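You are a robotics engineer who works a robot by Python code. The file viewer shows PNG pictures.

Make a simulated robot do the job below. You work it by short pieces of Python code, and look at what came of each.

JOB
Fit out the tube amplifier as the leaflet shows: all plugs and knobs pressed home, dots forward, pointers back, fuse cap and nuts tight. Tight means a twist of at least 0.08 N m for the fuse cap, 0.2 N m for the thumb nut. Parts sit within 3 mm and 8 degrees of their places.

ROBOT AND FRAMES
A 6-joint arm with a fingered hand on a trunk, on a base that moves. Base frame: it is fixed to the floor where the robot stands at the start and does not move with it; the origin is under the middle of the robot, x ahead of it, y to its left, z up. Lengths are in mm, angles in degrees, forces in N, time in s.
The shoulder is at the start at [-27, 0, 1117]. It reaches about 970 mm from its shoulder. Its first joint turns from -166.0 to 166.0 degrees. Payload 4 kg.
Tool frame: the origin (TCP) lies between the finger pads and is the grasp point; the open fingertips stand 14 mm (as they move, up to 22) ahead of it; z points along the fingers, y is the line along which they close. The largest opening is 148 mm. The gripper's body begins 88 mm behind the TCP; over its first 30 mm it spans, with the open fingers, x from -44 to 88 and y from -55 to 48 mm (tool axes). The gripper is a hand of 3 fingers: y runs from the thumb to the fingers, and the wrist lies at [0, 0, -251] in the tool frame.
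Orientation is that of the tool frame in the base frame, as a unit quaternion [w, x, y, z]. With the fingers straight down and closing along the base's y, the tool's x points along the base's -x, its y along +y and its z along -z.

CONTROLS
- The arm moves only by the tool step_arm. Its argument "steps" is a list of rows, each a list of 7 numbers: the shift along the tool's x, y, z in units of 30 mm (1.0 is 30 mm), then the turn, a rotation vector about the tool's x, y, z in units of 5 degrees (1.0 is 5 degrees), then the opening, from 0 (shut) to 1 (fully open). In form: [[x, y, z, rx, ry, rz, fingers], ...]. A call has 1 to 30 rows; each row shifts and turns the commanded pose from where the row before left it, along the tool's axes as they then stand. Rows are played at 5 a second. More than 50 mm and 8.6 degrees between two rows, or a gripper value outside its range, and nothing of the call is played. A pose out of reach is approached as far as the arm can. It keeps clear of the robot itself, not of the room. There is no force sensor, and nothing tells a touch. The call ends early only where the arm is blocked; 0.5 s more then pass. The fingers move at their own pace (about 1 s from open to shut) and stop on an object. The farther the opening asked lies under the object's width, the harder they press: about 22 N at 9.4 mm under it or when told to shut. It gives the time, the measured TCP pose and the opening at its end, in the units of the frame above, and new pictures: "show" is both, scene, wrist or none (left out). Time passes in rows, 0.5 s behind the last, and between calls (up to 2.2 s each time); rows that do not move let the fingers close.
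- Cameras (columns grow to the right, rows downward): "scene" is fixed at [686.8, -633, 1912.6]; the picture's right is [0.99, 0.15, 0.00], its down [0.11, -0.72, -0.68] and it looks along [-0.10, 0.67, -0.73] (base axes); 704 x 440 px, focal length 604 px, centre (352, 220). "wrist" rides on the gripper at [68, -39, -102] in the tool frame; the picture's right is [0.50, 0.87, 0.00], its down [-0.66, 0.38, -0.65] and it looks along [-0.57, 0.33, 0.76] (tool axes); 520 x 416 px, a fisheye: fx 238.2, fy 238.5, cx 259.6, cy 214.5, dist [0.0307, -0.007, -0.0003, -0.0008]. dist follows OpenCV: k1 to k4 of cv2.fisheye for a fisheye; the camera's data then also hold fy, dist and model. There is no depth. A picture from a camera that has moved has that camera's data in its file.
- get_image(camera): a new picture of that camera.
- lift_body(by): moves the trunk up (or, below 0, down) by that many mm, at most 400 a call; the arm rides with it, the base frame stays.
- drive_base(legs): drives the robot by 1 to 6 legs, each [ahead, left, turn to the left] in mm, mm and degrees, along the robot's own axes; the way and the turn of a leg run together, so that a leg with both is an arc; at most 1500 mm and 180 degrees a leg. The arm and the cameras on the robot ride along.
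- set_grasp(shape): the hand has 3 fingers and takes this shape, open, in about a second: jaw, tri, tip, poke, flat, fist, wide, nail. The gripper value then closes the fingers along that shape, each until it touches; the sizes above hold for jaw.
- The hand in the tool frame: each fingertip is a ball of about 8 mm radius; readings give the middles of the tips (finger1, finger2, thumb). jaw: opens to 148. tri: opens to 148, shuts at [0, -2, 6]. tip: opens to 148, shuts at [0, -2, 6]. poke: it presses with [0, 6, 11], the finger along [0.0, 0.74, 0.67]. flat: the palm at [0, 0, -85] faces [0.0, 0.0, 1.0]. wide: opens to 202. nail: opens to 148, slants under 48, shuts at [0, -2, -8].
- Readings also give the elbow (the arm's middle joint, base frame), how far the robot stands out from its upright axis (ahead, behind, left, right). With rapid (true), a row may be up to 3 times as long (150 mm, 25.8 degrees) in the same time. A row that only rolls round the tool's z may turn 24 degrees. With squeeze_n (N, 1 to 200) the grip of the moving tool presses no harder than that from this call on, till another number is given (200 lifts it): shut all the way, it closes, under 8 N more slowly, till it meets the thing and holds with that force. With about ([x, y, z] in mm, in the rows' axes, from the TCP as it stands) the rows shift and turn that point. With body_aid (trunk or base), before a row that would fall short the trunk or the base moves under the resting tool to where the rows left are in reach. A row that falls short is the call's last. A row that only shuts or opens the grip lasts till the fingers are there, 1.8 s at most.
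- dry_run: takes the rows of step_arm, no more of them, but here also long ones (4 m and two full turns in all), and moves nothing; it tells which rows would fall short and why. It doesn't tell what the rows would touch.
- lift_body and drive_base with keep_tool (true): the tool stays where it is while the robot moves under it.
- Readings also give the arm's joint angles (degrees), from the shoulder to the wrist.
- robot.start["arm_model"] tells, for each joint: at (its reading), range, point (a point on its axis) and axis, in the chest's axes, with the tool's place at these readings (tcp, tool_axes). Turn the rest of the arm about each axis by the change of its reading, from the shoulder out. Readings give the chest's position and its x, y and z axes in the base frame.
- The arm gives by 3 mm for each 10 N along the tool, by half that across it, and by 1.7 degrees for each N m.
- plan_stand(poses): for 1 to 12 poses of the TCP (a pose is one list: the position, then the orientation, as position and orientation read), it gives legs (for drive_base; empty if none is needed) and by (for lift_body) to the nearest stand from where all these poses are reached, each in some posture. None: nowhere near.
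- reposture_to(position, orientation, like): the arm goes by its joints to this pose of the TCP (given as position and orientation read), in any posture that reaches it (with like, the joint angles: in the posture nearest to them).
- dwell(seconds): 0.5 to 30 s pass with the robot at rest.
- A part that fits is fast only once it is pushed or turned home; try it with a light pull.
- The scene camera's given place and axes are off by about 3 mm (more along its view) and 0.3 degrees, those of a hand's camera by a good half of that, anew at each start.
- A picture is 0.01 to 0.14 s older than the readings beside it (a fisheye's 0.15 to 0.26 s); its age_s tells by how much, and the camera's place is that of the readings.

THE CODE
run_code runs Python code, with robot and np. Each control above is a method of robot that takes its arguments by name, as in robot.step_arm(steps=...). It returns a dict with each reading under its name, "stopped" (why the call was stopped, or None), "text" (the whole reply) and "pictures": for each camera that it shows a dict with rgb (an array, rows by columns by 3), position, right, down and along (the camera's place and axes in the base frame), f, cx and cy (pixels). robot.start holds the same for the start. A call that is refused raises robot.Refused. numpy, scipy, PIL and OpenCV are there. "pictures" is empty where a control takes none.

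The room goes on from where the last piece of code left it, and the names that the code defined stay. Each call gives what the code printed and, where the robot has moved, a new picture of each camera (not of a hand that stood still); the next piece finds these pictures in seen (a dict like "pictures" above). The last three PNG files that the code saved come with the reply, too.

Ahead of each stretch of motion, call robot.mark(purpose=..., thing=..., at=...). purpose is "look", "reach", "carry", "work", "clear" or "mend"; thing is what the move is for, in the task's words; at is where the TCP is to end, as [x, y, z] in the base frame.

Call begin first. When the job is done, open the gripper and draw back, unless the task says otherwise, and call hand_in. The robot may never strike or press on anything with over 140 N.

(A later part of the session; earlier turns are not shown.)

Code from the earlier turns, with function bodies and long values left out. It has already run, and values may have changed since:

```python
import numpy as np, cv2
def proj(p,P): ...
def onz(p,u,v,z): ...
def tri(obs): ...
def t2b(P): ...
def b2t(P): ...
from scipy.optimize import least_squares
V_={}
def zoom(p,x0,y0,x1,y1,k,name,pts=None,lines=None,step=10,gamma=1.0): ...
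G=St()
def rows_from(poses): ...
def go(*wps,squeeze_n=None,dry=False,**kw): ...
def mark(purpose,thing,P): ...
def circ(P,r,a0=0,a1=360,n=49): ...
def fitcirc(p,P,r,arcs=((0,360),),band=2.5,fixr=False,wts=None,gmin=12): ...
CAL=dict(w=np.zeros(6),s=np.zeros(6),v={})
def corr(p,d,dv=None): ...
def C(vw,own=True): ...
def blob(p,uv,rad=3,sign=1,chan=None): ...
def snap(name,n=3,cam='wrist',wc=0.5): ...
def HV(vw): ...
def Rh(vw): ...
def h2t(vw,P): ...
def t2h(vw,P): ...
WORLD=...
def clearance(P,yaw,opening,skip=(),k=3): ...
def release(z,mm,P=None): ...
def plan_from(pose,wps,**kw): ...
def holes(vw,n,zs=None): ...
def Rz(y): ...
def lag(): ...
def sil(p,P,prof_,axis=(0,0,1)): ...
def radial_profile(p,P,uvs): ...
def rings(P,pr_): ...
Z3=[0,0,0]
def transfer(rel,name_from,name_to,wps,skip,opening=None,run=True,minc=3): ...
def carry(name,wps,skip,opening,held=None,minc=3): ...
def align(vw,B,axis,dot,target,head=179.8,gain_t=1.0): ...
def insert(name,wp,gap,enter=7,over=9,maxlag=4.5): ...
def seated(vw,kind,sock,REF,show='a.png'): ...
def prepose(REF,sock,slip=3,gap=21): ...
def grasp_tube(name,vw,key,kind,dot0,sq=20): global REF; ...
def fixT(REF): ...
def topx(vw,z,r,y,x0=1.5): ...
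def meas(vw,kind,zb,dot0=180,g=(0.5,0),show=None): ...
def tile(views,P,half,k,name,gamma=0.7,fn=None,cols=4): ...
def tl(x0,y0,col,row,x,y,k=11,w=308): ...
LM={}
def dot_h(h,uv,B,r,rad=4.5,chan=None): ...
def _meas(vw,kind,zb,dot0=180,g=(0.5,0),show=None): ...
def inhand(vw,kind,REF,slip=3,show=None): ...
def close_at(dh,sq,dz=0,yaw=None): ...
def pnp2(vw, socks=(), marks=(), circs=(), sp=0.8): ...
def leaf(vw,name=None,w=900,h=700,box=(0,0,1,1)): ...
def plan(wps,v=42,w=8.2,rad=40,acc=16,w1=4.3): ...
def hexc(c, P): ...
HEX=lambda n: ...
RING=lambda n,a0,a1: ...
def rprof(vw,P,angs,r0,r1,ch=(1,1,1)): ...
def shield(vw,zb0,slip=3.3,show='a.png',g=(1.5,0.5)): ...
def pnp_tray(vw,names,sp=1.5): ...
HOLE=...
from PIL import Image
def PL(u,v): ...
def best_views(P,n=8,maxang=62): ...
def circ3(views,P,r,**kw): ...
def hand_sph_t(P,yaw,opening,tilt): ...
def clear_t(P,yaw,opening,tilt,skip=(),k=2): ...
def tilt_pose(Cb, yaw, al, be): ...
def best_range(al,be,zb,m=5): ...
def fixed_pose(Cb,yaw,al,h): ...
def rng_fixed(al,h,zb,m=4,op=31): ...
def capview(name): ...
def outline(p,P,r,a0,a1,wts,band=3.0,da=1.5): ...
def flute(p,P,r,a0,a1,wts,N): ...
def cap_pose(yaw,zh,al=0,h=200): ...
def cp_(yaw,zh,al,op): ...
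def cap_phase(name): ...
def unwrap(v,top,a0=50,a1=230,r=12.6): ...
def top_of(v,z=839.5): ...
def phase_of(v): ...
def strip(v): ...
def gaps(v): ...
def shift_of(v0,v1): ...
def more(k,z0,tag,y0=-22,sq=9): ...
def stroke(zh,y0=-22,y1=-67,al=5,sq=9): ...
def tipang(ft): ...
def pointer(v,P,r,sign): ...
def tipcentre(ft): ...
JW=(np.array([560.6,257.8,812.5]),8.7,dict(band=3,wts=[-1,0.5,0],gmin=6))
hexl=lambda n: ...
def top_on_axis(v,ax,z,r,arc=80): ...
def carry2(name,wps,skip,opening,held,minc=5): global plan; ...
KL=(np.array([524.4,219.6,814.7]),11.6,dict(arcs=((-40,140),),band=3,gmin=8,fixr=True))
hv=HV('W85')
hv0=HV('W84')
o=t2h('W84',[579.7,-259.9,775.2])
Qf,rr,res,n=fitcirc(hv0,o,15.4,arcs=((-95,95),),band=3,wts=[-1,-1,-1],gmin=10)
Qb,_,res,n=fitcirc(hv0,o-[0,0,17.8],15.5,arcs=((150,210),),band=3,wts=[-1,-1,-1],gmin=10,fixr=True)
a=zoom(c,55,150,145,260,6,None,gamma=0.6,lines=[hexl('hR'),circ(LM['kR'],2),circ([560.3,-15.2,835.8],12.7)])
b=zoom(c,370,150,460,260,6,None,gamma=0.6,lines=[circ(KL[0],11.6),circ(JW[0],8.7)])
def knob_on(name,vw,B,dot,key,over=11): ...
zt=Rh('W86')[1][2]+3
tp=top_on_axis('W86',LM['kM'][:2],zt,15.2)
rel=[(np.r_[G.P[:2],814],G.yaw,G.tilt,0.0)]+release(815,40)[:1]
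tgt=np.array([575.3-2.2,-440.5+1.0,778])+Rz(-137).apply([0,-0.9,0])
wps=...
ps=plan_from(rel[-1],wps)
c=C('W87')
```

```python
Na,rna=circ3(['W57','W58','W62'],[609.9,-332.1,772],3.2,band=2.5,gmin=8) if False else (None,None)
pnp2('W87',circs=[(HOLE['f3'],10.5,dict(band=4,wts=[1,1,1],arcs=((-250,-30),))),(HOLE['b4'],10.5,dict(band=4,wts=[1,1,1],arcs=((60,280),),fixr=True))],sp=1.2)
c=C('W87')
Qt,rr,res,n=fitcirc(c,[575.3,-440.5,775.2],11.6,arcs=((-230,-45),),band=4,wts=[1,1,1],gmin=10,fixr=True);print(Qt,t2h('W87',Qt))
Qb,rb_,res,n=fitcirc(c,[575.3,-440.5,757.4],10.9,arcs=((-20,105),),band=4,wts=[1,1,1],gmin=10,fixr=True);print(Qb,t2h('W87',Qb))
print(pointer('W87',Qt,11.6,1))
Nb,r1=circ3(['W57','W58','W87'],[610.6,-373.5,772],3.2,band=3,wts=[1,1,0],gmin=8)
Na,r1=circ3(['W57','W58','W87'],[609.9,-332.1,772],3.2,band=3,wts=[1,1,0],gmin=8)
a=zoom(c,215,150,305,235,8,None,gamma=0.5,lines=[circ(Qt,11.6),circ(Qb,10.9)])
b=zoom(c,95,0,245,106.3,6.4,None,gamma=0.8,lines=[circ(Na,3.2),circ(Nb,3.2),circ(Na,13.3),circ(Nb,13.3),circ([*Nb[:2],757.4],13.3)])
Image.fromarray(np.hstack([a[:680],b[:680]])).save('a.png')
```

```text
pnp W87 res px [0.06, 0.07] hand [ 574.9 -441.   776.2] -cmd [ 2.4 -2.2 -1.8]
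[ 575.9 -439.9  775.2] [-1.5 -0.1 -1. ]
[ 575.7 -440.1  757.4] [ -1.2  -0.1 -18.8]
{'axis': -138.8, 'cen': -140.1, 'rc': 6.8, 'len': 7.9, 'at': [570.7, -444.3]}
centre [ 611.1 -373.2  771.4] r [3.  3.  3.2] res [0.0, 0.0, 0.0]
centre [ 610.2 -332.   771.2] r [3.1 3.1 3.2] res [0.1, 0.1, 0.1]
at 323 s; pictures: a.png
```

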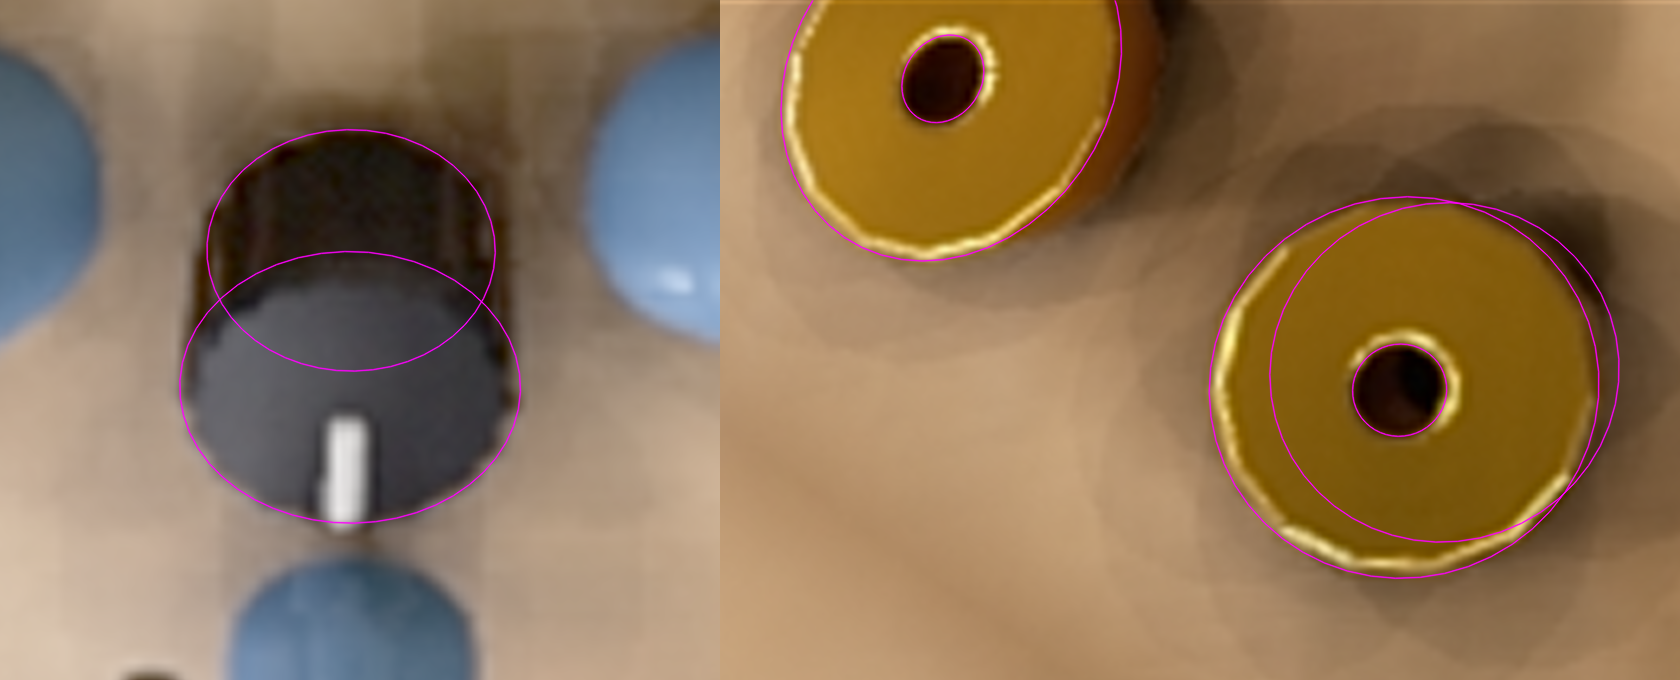

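```python
mark('reach','black knob',G.P+[0.5,1.4,-1.0])
close_at((-1.3,-0.7),18,dz=-1.0)
assert 17<G.r['width']<26
WORLD.pop('bkB',None)
T=np.array([524.3-0.8,22.8+1.0,828.5])
wps=[dict(z=815,rad=25),dict(P=[535,-200,865],yaw=-60,rad=70),dict(P=[516,-30,872],yaw=2,rad=30),dict(P=[*T[:2],866],v=25,rad=15),dict(P=T,v=11)]
ps=plan(wps)
for p in ps: print(np.round(p[0]),round(p[1]),clearance(p[0],p[1],22,('tray',),2))
carry2('black knob',wps,('tray',),22,held=(12,18),minc=6)
w=snap('W88');c=C('W88')
zoom(c,205,120,315,235,7,'a.png',gamma=0.6,lines=[circ(LM['kR'],3),hexl('hR')])
```

```text
t 325.0 cmd [ 573.  -437.4  777. ] -137.0 | meas [ 576.8 -439.1  777.4] -136.59 tilt [0.05, 0.22] | err [ 3.8 -1.7  0.4] w 19.9 J [37.0, 45.0, 0.0, 102.1, 10.5, 27.0, 30.4] 
tips [[14.6, 8.1, 5.3], [-14.7, 8.8, 4.9], [0.2, -16.0, 6.6]]
[ 573. -437.  791.] -137 [(40.2, 'nutB'), (67.4, 'nutA')]
[ 571. -428.  814.] -134 [(48.4, 'nutB'), (74.7, 'nutA')]
[ 568. -404.  822.] -126 [(43.8, 'nutB'), (66.0, 'nutA')]
[ 564. -379.  827.] -118 [(43.9, 'nutB'), (55.6, 'nutA')]
[ 560. -355.  832.] -110 [(51.4, 'nutA'), (52.3, 'nutB')]
[ 556. -330.  838.] -102 [(56.2, 'nutA'), (68.3, 'nutB')]
[ 552. -306.  843.] -94 [(68.1, 'nutA'), (82.6, 'nutB')]
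[ 548. -282.  848.] -86 [(80.7, 'nutA'), (99.4, 'nutB')]
[ 544. -257.  853.] -79 [(94.5, 'nutA'), (118.8, 'nutB')]
[ 541. -233.  857.] -71 [(111.2, 'nutA'), (137.4, 'nutB')]
[ 537. -210.  861.] -63 [(129.5, 'nutA'), (137.8, 'postR')]
[ 534. -187.  864.] -55 [(118.1, 'postR'), (122.8, 'capP')]
[ 531. -164.  866.] -47 [(102.8, 'postR'), (103.0, 'capP')]
[ 529. -142.  867.] -39 [(85.1, 'capP'), (92.9, 'postR')]
[ 526. -120.  868.] -31 [(69.8, 'capP'), (82.1, 'deck')]
[524. -99. 869.] -23 [(58.8, 'capP'), (70.2, 'postR')]
[521. -77. 870.] -15 [(47.9, 'capP'), (61.6, 'fh')]
[519. -55. 871.] -7 [(37.3, 'capP'), (48.5, 'postR')]
[518. -32. 871.] -1 [(25.7, 'capP'), (39.4, 'postR')]
[519. -12. 870.] 2 [(22.2, 'capP'), (36.2, 'redB')]
[521.   6. 868.] 2 [(23.3, 'capP'), (27.4, 'redB')]
[523.  22. 861.] 2 [(18.1, 'shB'), (23.4, 'yelA')]
[524.  24. 849.] 2 [(15.9, 'shB'), (20.1, 'yelA')]
[524.  24. 838.] 2 [(15.9, 'shB'), (18.2, 'redB')]
[524.  24. 828.] 2 [(15.9, 'shB'), (16.9, 'capP')]
26 rows, clearance (15.9, 'shB', [524.0, 24.0, 828.0])
held clearance (np.float64(15.8), 'capP')
t 330.4 cmd [523.5  23.8 828.5] 2.0 | meas [524.1  21.1 829.2] 2.23 tilt [0.03, 0.25] | err [ 0.6 -2.7  0.7] w 20.9 J [-23.6, 27.9, 0.0, 128.6, -11.0, 16.6, -28.5] 
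W88 meas-cmd [ 1.  -3.1  0.2]
at 330 s; pictures: scene, wrist, a.png
```

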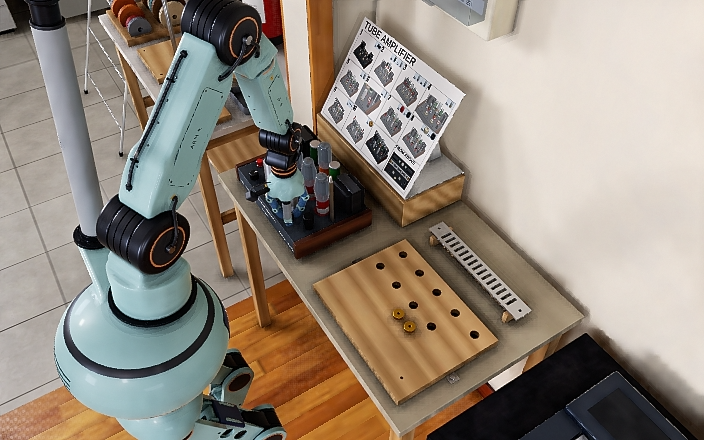

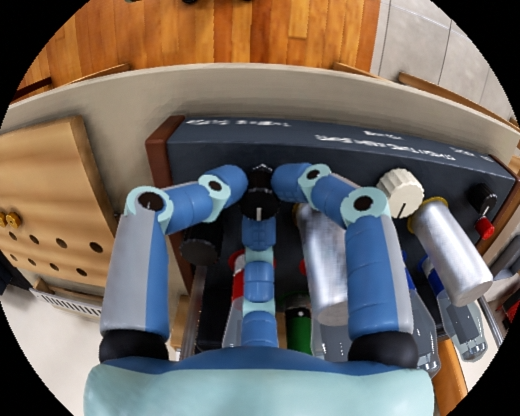

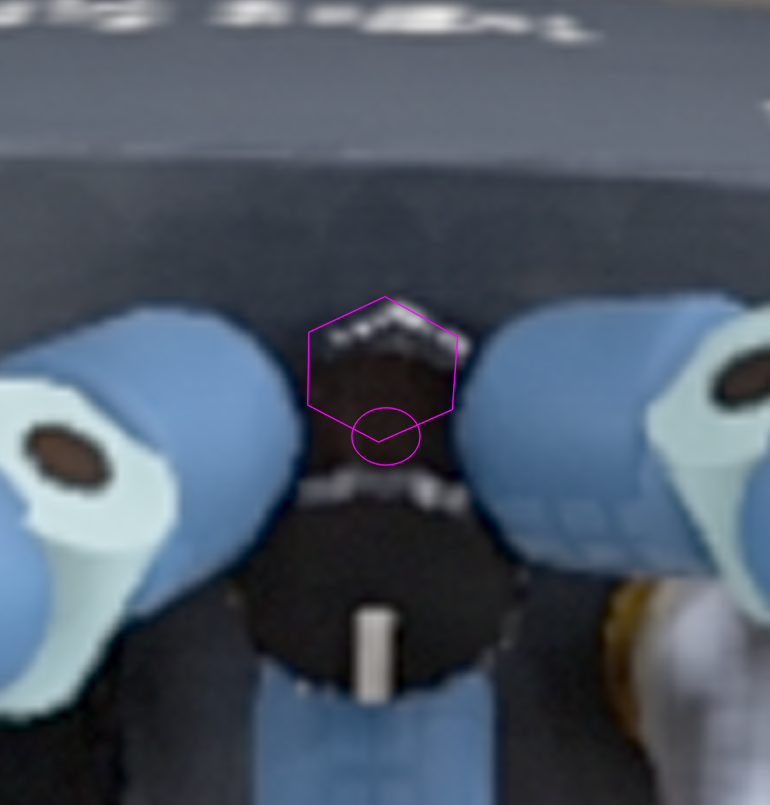

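```python
KM=(np.array([527.4,121.1,814.8]),15.3,dict(arcs=((-20,140),),band=3,wts=[-1,-1,-1],gmin=10,fixr=True))
CAL['v'].pop('W88',None);c=C('W88')
corner=LM['hR']+[-7.6,0,0.3];uvc=np.array([205+402/7,120+312/7])
Q1=fitcirc(c,*KM[:2],**KM[2])[0];Q2=fitcirc(c,*JW[:2],**JW[2])[0]
Pw=t2b(np.array([corner,KM[0],JW[0]]));U=np.array([uvc,proj(c,t2b(Q1)),proj(c,t2b(Q2))])
o=least_squares(lambda x:np.r_[((proj(corr(V_['W88'],CAL['w'],x),Pw)-U)/0.35).ravel(),x/[1.2,1.2,1.5,.1,.1,.1]],np.zeros(6),loss='soft_l1');CAL['v']['W88']=o.x
print(np.round(o.fun[:6]*.35,2),Rh('W88')[1],Rh('W88')[1]-G.P)
c=C('W88');hv=HV('W88')
print(tipcentre(G.r['fingertips']),tipcentre(G.log[-2][2]['fingertips']))
for zt in (0,1,2,3):
    Qf,_,res,n=fitcirc(hv,[0,0,zt],11.6,arcs=((-85,85),),band=3,wts=[1,1,1],gmin=8,fixr=True)
    print(zt,Qf,pointer(hv,Qf,11.6,1),'bottom edge',b2t(onz(hv,205+385/7,120+352/7,zt-17.8)))
print('shaft in hand',t2h('W88',LM['kR']),t2h('W88',LM['hR']))
# the same read-outs on the first black knob, at the moment it went on
hv2=HV('W82');print('ref W82 shaft in hand',t2h('W82',LM['kL']),'bottom edge',b2t(onz(hv2,230+343/10,155+192/10,2.0-17.8)))
Qf,_,res,n=fitcirc(hv,[0,0,1.5],11.6,arcs=((-85,85),),band=3,wts=[1,1,1],gmin=8,fixr=True)
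a=zoom(c,228,150,293,232,10,None,gamma=0.45,lines=[hexl('hR'),h2t('W88',circ(Qf,11.6)),h2t('W88',circ(Qf-[0,0,17.8],10.7))])
b=zoom(c,228,150,293,232,10,None,gamma=0.4);Image.fromarray(np.hstack([a,b])).save('a.png')
```

```text
[-0.  -0.1 -0.   0.4 -0.  -0.4] [523.6  20.8 827.5] [ 0.1 -3.  -1. ]
(array([0.8, 0.4]), 16.292433703230234) (array([0.5, 0.4]), 16.619073188689846)
0 [ 0.8 -0.2  0. ] {'axis': -2.2, 'cen': -1.1, 'rc': 6.3, 'len': 8.3, 'at': [7.1, -0.4]} bottom edge [-10.    0.6 -17.8]
1 [-0.   0.1  1. ] {'axis': -2.1, 'cen': -3.6, 'rc': 6.3, 'len': 8.3, 'at': [6.2, -0.3]} bottom edge [-10.6   0.6 -16.8]
2 [-0.9  0.   2. ] {'axis': -2.1, 'cen': -3.3, 'rc': 6.3, 'len': 8.2, 'at': [5.4, -0.3]} bottom edge [-11.1   0.6 -15.8]
3 [-1.9 -0.   3. ] {'axis': -2.2, 'cen': -2.9, 'rc': 6.4, 'len': 8.0, 'at': [4.5, -0.3]} bottom edge [-11.7   0.6 -14.8]
shaft in hand [  0.9   2.2 -19.9] [  0.7   1.9 -30.7]
ref W82 shaft in hand [  3.    3.4 -14.2] bottom edge [ -8.5   3.1 -15.8]
at 330 s; pictures: a.png
```

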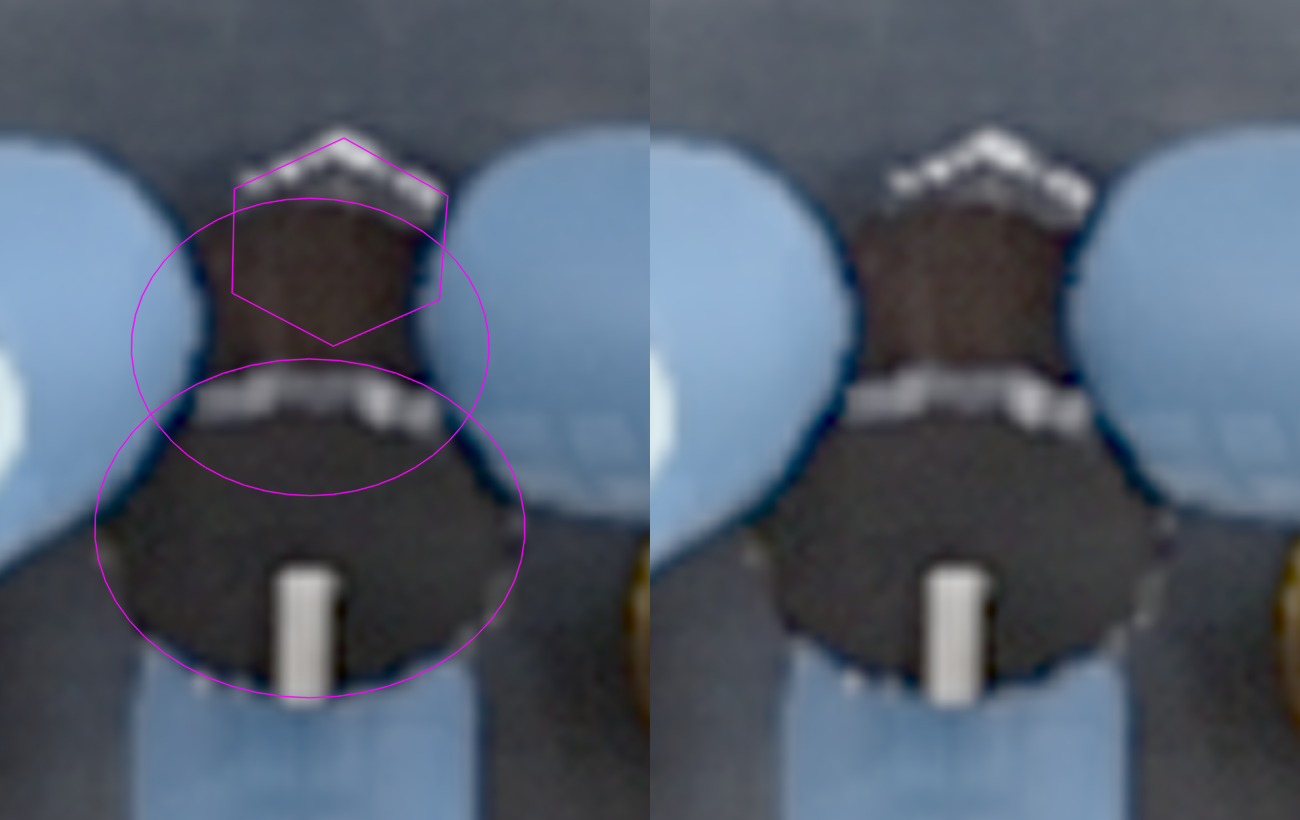

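```python
ok=knob_on('black knob','W88',[0.2,-0.1,-17.0],-2.1,'R')
w=snap('W89',wc=0);print(G.r['fingertips'])
pnp2('W89',circs=[KM,JW],sp=1.2)
c=C('W89');zt=Rh('W89')[1][2]+3
tp=top_on_axis('W89',LM['kR'][:2],zt,11.6);print('top',tp,pointer('W89',tp,11.6,1))
zoom(c,220,150,305,240,9,'a.png',gamma=0.45,lines=[circ(tp,11.6),circ(tp-[0,0,17.8],10.7)])
```

```text
align: shift [0.4 2.2] gap 13.6 turn -0.2 tilt [-0.  -0.3]
t 331.3 cmd [523.9  26.  820.9] 1.8 | meas [523.4  23.7 821.1] 2.11 tilt [-0.22, -0.12] | err [-0.5 -2.3  0.2] w 21.6 J [-24.1, 29.1, 0.0, 128.6, -13.7, 15.3, -25.3] 
lag [ 0.4 -2.7 -0.2]
t 332.3 cmd [523.9  26.  803.9] 1.8 | meas [525.4  24.8 814. ] 2.23 tilt [-0.26, -0.38] | err [ 1.5 -1.2 10.1] w 24.2 J [-24.1, 30.4, 0.0, 128.3, -14.8, 14.2, -24.2] 
W89 meas-cmd [ 0.2 -1.3 10.6]
[[14.1, 7.0, 4.2], [-13.4, 7.2, 3.6], [0.2, -16.9, 4.2]]
pnp W89 res px [0.06, 0.06] hand [523.4  23.1 811.6] -cmd [-0.5 -2.8  7.6]
top [524.4  23.2 813.2] {'axis': 0.3, 'cen': -2.8, 'rc': 6.1, 'len': 8.2, 'at': [530.5, 22.9]}
at 332 s; pictures: scene, wrist, a.png
```

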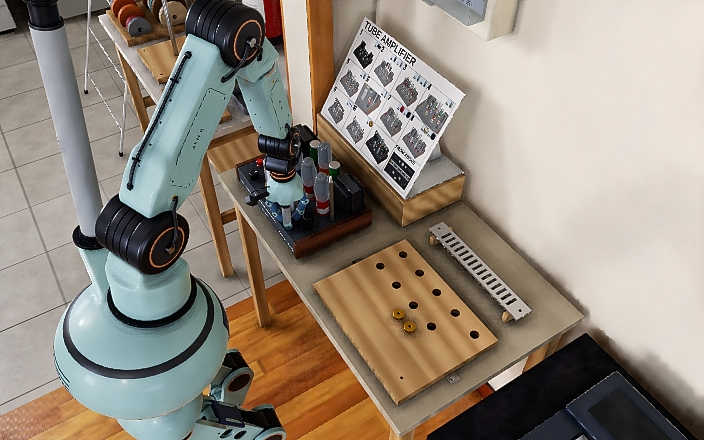

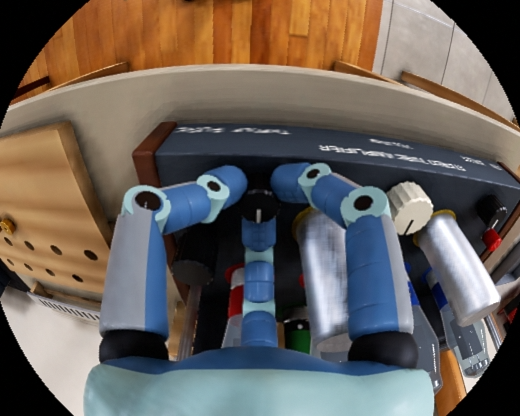

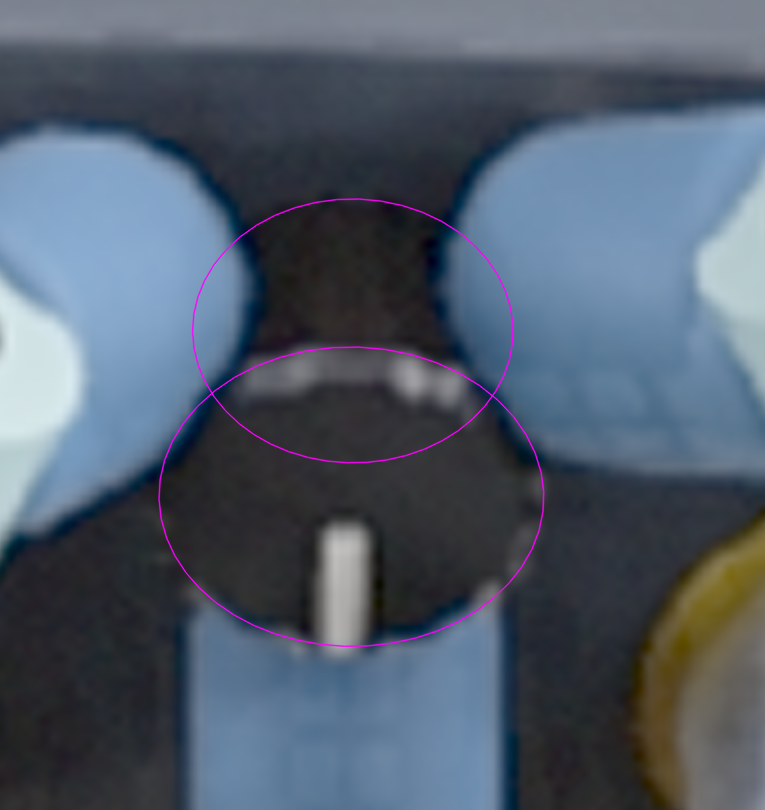

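```python
WORLD['kRp']=('bk',np.array([524.3,22.9,796.]))
Gc=np.array([846,-326,773.5]);bv=best_views(Gc,14,maxang=70);print(bv)
def rect(v,x0,x1,y0,y1,z,k=4,gamma=1.0):
    c=C(v);X,Y=np.meshgrid(np.arange(x1,x0,-1/k),np.arange(y1,y0,-1/k),indexing='ij')
    uv=proj(c,t2b(np.stack([X,Y,z+0*X],-1))).astype(np.float32)
    if c.get('model')!='fisheye': uv=uv-0.5
    im=cv2.remap(V_[v]['rgb'].astype(np.float32),uv[...,0],uv[...,1],cv2.INTER_CUBIC).clip(0,255)
    im=(255*(im/255)**gamma).astype(np.uint8).copy();cv2.putText(im,v,(3,14),0,0.5,(0,255,255),1);return im
V_['S89']=snap('S89',cam='scene',n=5)
vs=['S89','W1','W2','W5','W3']
Image.fromarray(np.vstack([rect(v,805,885,-510,-140,773.5,3.6) for v in vs])).save('a.png')
zoom(V_['S89'],415,210,545,335,9,'b.png')
```

```text
[(206, 'W35', [479.0, 58.0]), (216, 'W29', [401.0, 59.0]), (239, 'W32', [22.0, 123.0]), (256, 'W13', [480.0, 159.0]), (257, 'W3', [6.0, 65.0]), (257, 'W4', [6.0, 65.0]), (264, 'W16', [253.0, 250.0]), (280, 'W26', [199.0, 240.0]), (284, 'W23', [86.0, 181.0]), (302, 'W20', [135.0, 232.0]), (309, 'W5', [61.0, 49.0]), (316, 'W2', [61.0, 59.0]), (324, 'W58', [171.0, 332.0]), (327, 'W57', [171.0, 331.0])]
at 332 s; pictures: a.png, b.png
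```

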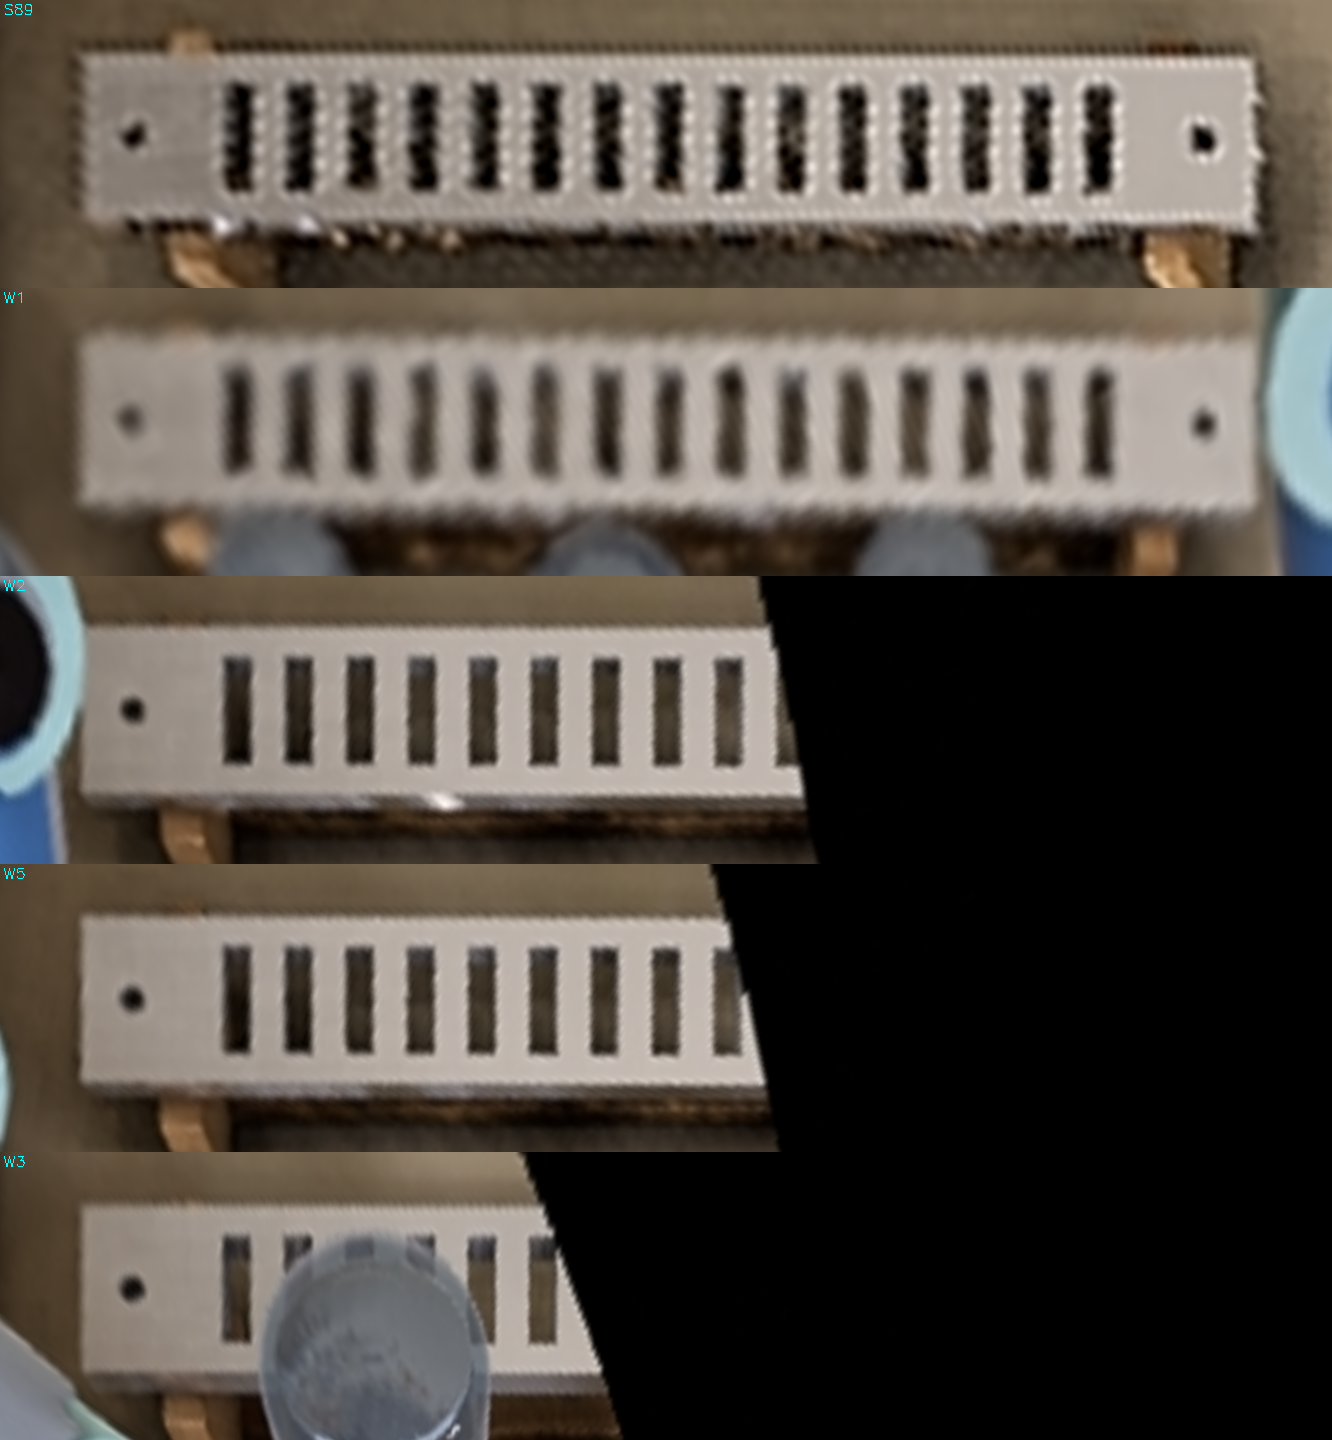

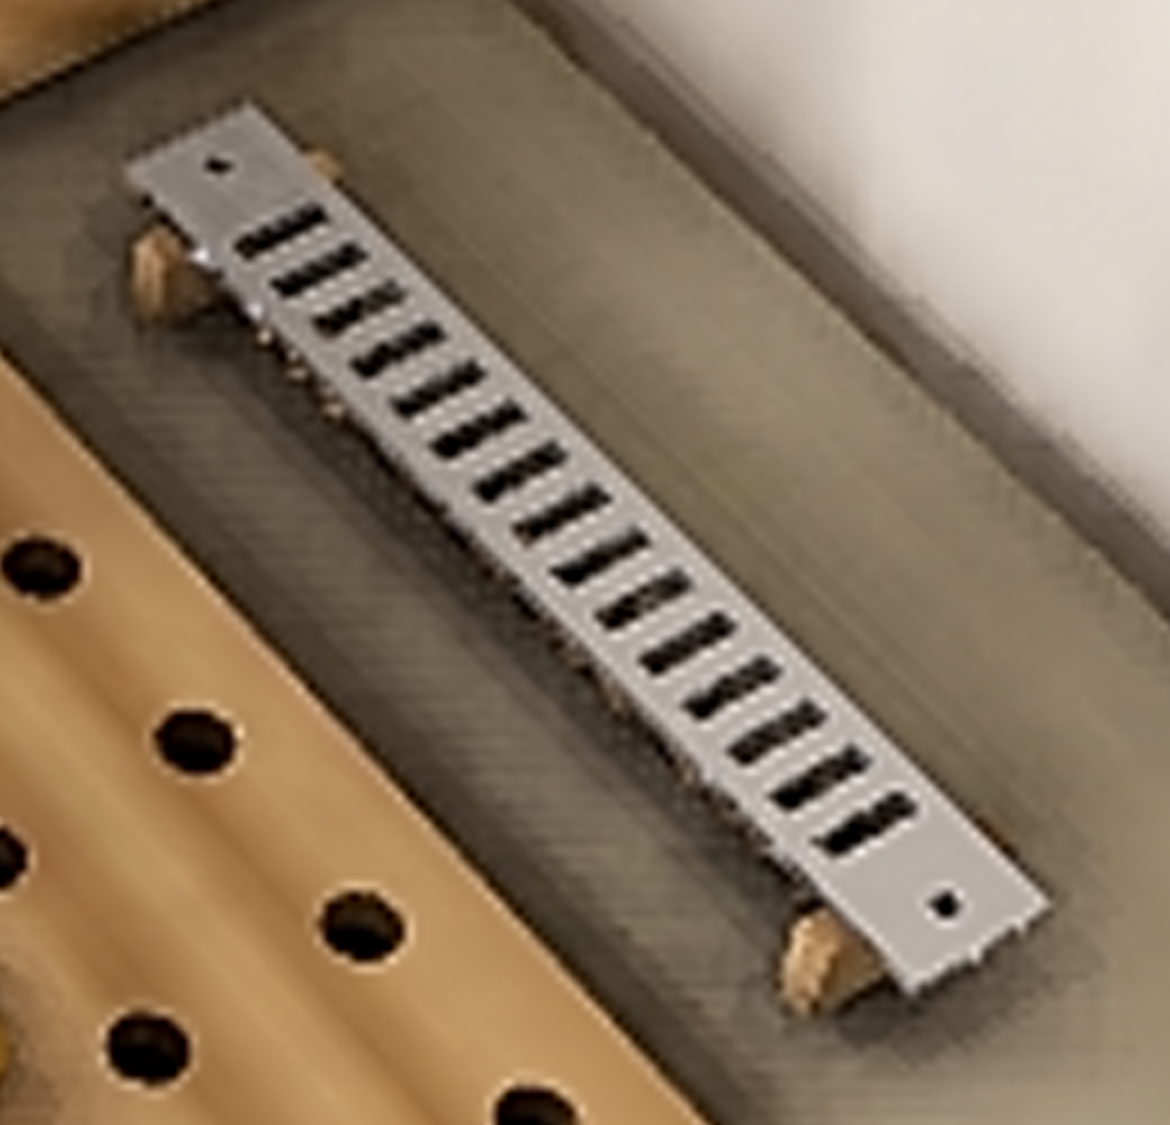

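```python
def side(v,x,y0,y1,z0,z1,k=4,gamma=0.8):
    c=C(v);Z,Y=np.meshgrid(np.arange(z1,z0,-1/k),np.arange(y1,y0,-1/k),indexing='ij')
    uv=proj(c,t2b(np.stack([x+0*Y,Y,Z],-1))).astype(np.float32)
    if c.get('model')!='fisheye': uv=uv-0.5
    im=cv2.remap(V_[v]['rgb'].astype(np.float32),uv[...,0],uv[...,1],cv2.INTER_CUBIC).clip(0,255)
    im=(255*(im/255)**gamma).astype(np.uint8).copy();cv2.putText(im,v+' cam %s'%np.round(b2t(c['position'])),(3,14),0,0.5,(0,255,255),1)
    for z in range(int(z0)//10*10+10,int(z1),10): cv2.putText(im,str(z),(0,int((z1-z)*k)+4),0,0.4,(255,0,255),1);cv2.line(im,(28,int((z1-z)*k)),(40,int((z1-z)*k)),(255,0,255),1)
    return im
vs=['W16','W26','W20','W35','W29','W13','W57','W84']
Image.fromarray(np.vstack([side(v,824,-510,-140,732,785,3.6) for v in vs])).save('a.png')
ims=[leaf(v,None,800,420,(0.0,0.68,0.56,1.0)) for v in ('W17','W6','W25','W30')]
Image.fromarray(np.vstack([np.hstack(ims[:2]),np.hstack(ims[2:4])])).save('b.png')
```

```text
at 332 s; pictures: a.png, b.png
```

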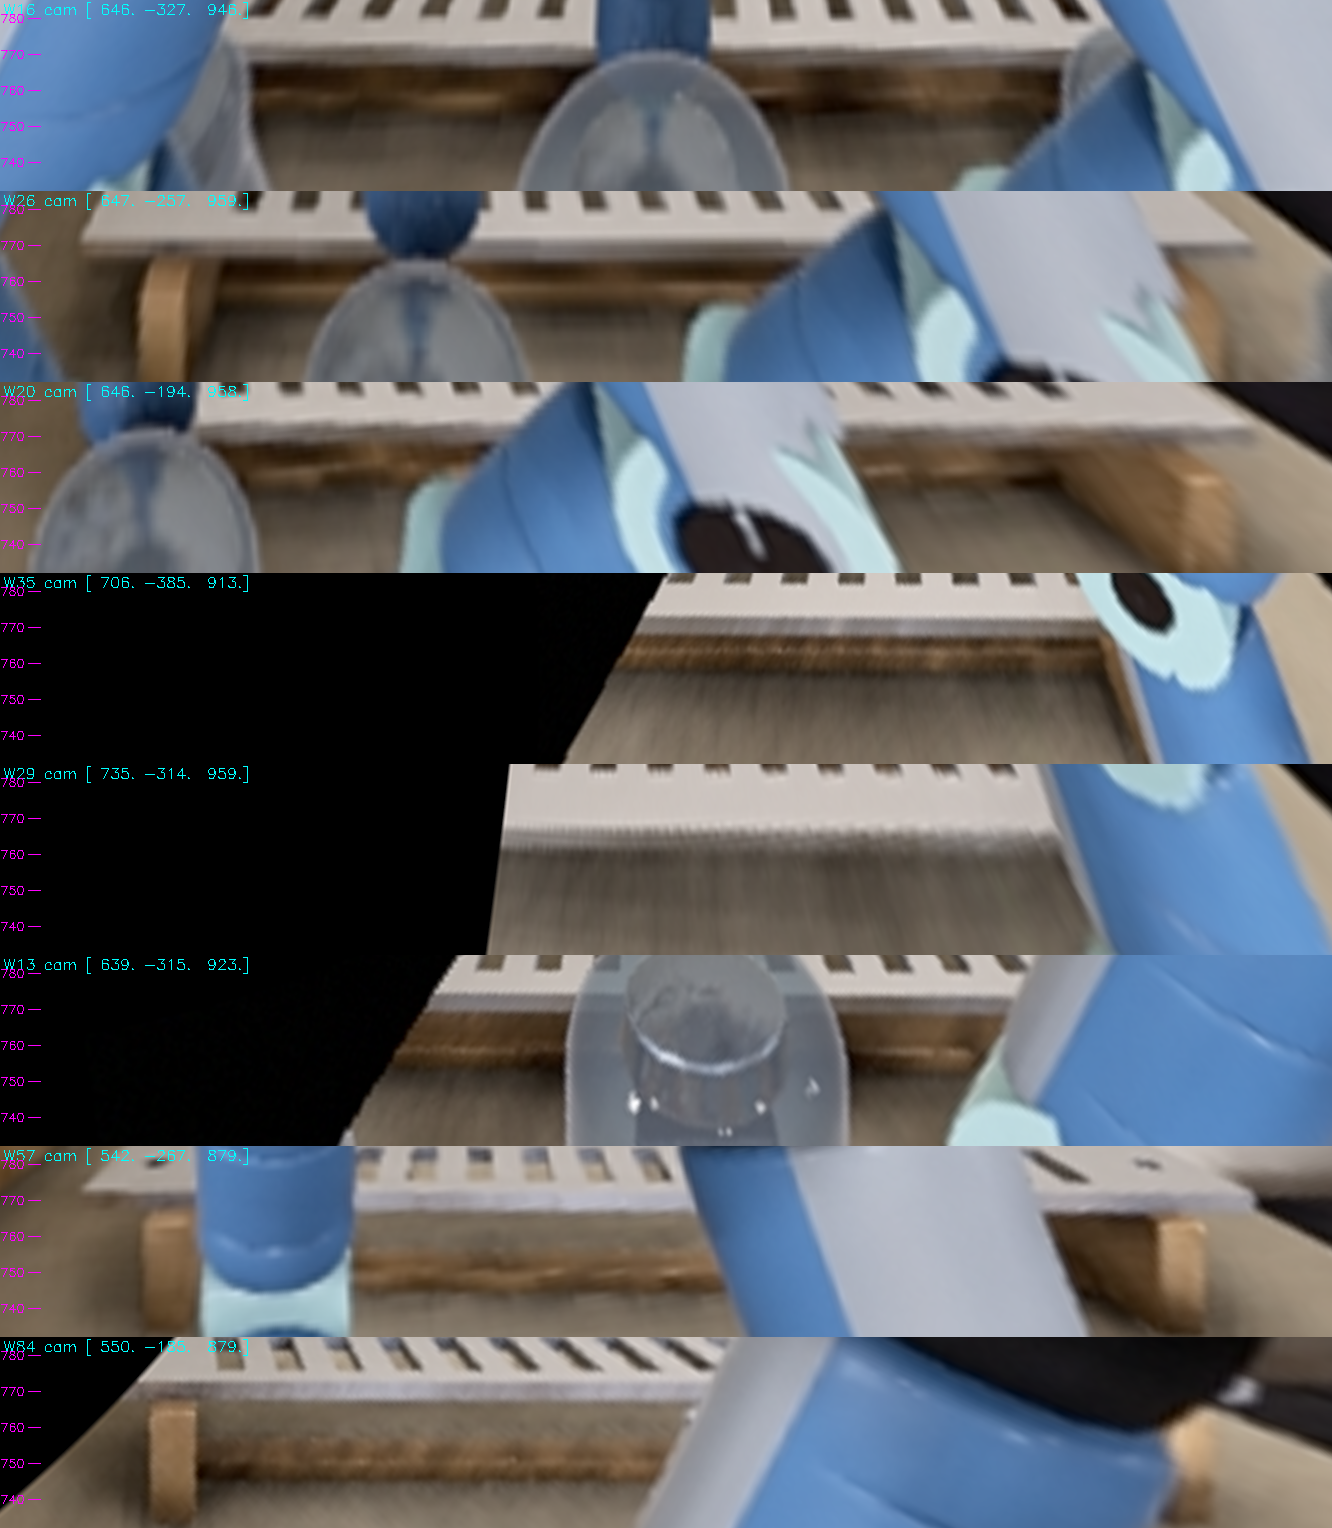

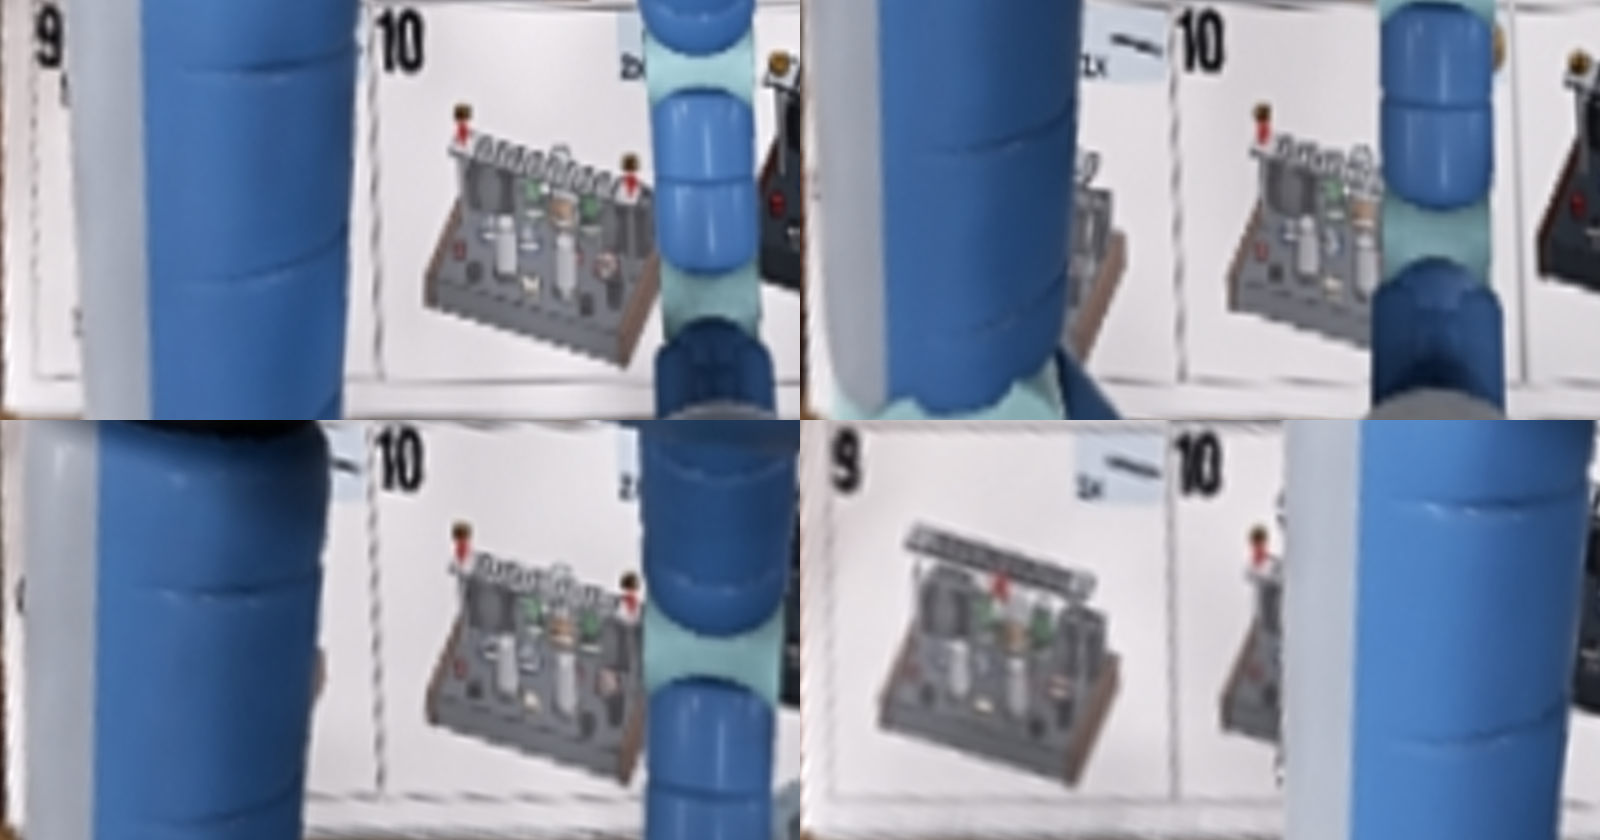

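```python
def hole_tri(views,P,rad=3):
    obs=[]
    for v in views:
        c=C(v);obs.append((c,*blob(c,proj(c,t2b(P)),rad,-1)))
    X,e=tri(obs);return b2t(X),e
print('gL',hole_tri(['W1','W2','W5','W3','S89'],[847,-177,773.5]))
print('gR',hole_tri(['W1','S89'],[845.6,-475,773.5]))
for P in ([620.3,269,945],[620.3,-27,945]): print(best_views(np.array(P),12,maxang=68))
pL=np.array([620.3,269,949]);pR=np.array([620.3,-27,949])
fnp=lambda p:[circ(p,1.5),circ(p-[0,0,17],4.5),np.array([p,p-[0,0,17]])]
a=tile([b[1] for b in best_views(pL,12,68)],pL-[0,0,8],24,5.5,None,fn=fnp(pL),cols=6)
b=tile([b[1] for b in best_views(pR,12,68)],pR-[0,0,8],24,5.5,None,fn=fnp(pR),cols=6)
Image.fromarray(np.vstack([a,b])).save('a.png')
r=robot.dry_run(steps=rows_from([(np.array([524,24,870.]),2,Z3,0.3),(np.array([600,-150,870.]),-30,Z3,0.6),(np.array([857,-326,840.]),-60,Z3,0.6),(np.array([857,-326,777.]),-60,Z3,0.6),(np.array([862,-326,772.]),-60,Z3,0.6),(np.array([870,-326,772.]),-60,Z3,0.6)]));print(r['text'])
```

```text
gL (array([ 847.3, -176.9,  773.9]), [0.7, 0.2, 0.1, 0.5, 0.5])
gR (array([ 846. , -474.3,  774.2]), [0.3, 0.3])
[(104, 'W7b', [522.0, 116.0]), (105, 'W7', [519.0, 114.0]), (114, 'W22', [357.0, 258.0]), (128, 'W21', [343.0, 230.0]), (141, 'W25', [476.0, 223.0]), (147, 'W6', [468.0, 101.0]), (154, 'W24', [452.0, 200.0]), (166, 'W17', [539.0, 150.0]), (210, 'W28', [518.0, 243.0]), (220, 'W27', [502.0, 226.0]), (220, 'W40', [339.0, 275.0]), (251, 'W45', [499.0, 198.0])]
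[(118, 'W31', [166.0, 268.0]), (131, 'W30', [176.0, 234.0]), (152, 'W28', [55.0, 245.0]), (160, 'W27', [73.0, 218.0]), (216, 'W6', [-2.0, 159.0]), (217, 'W45', [176.0, 275.0]), (223, 'W25', [24.0, 270.0]), (230, 'W24', [35.0, 248.0]), (253, 'W40', [21.0, 194.0]), (271, 'W21', [-29.0, 200.0]), (416, 'W1', [411.0, 283.0]), (691, 'W0', [439.0, 319.0])]
would fall short: row 6 (row 6: the arm is stretched; short by 4.0 mm and 0.0 degrees; no clear posture reaches the last pose from here; it does with the base 100.0 mm ahead and 0.0 to the left; it does with the tool turned by [10.0, -11.0, 0.0] degrees about the base axes; with body_aid the robot looks for a place from which the rows are in reach)
fingertips at the last pose, as now bent (base frame): [[869.0, 341.0, 768.0], [888.0, 321.0, 768.0], [861.0, 316.0, 768.0]]
at 332 s; pictures: scene, wrist, a.png
```

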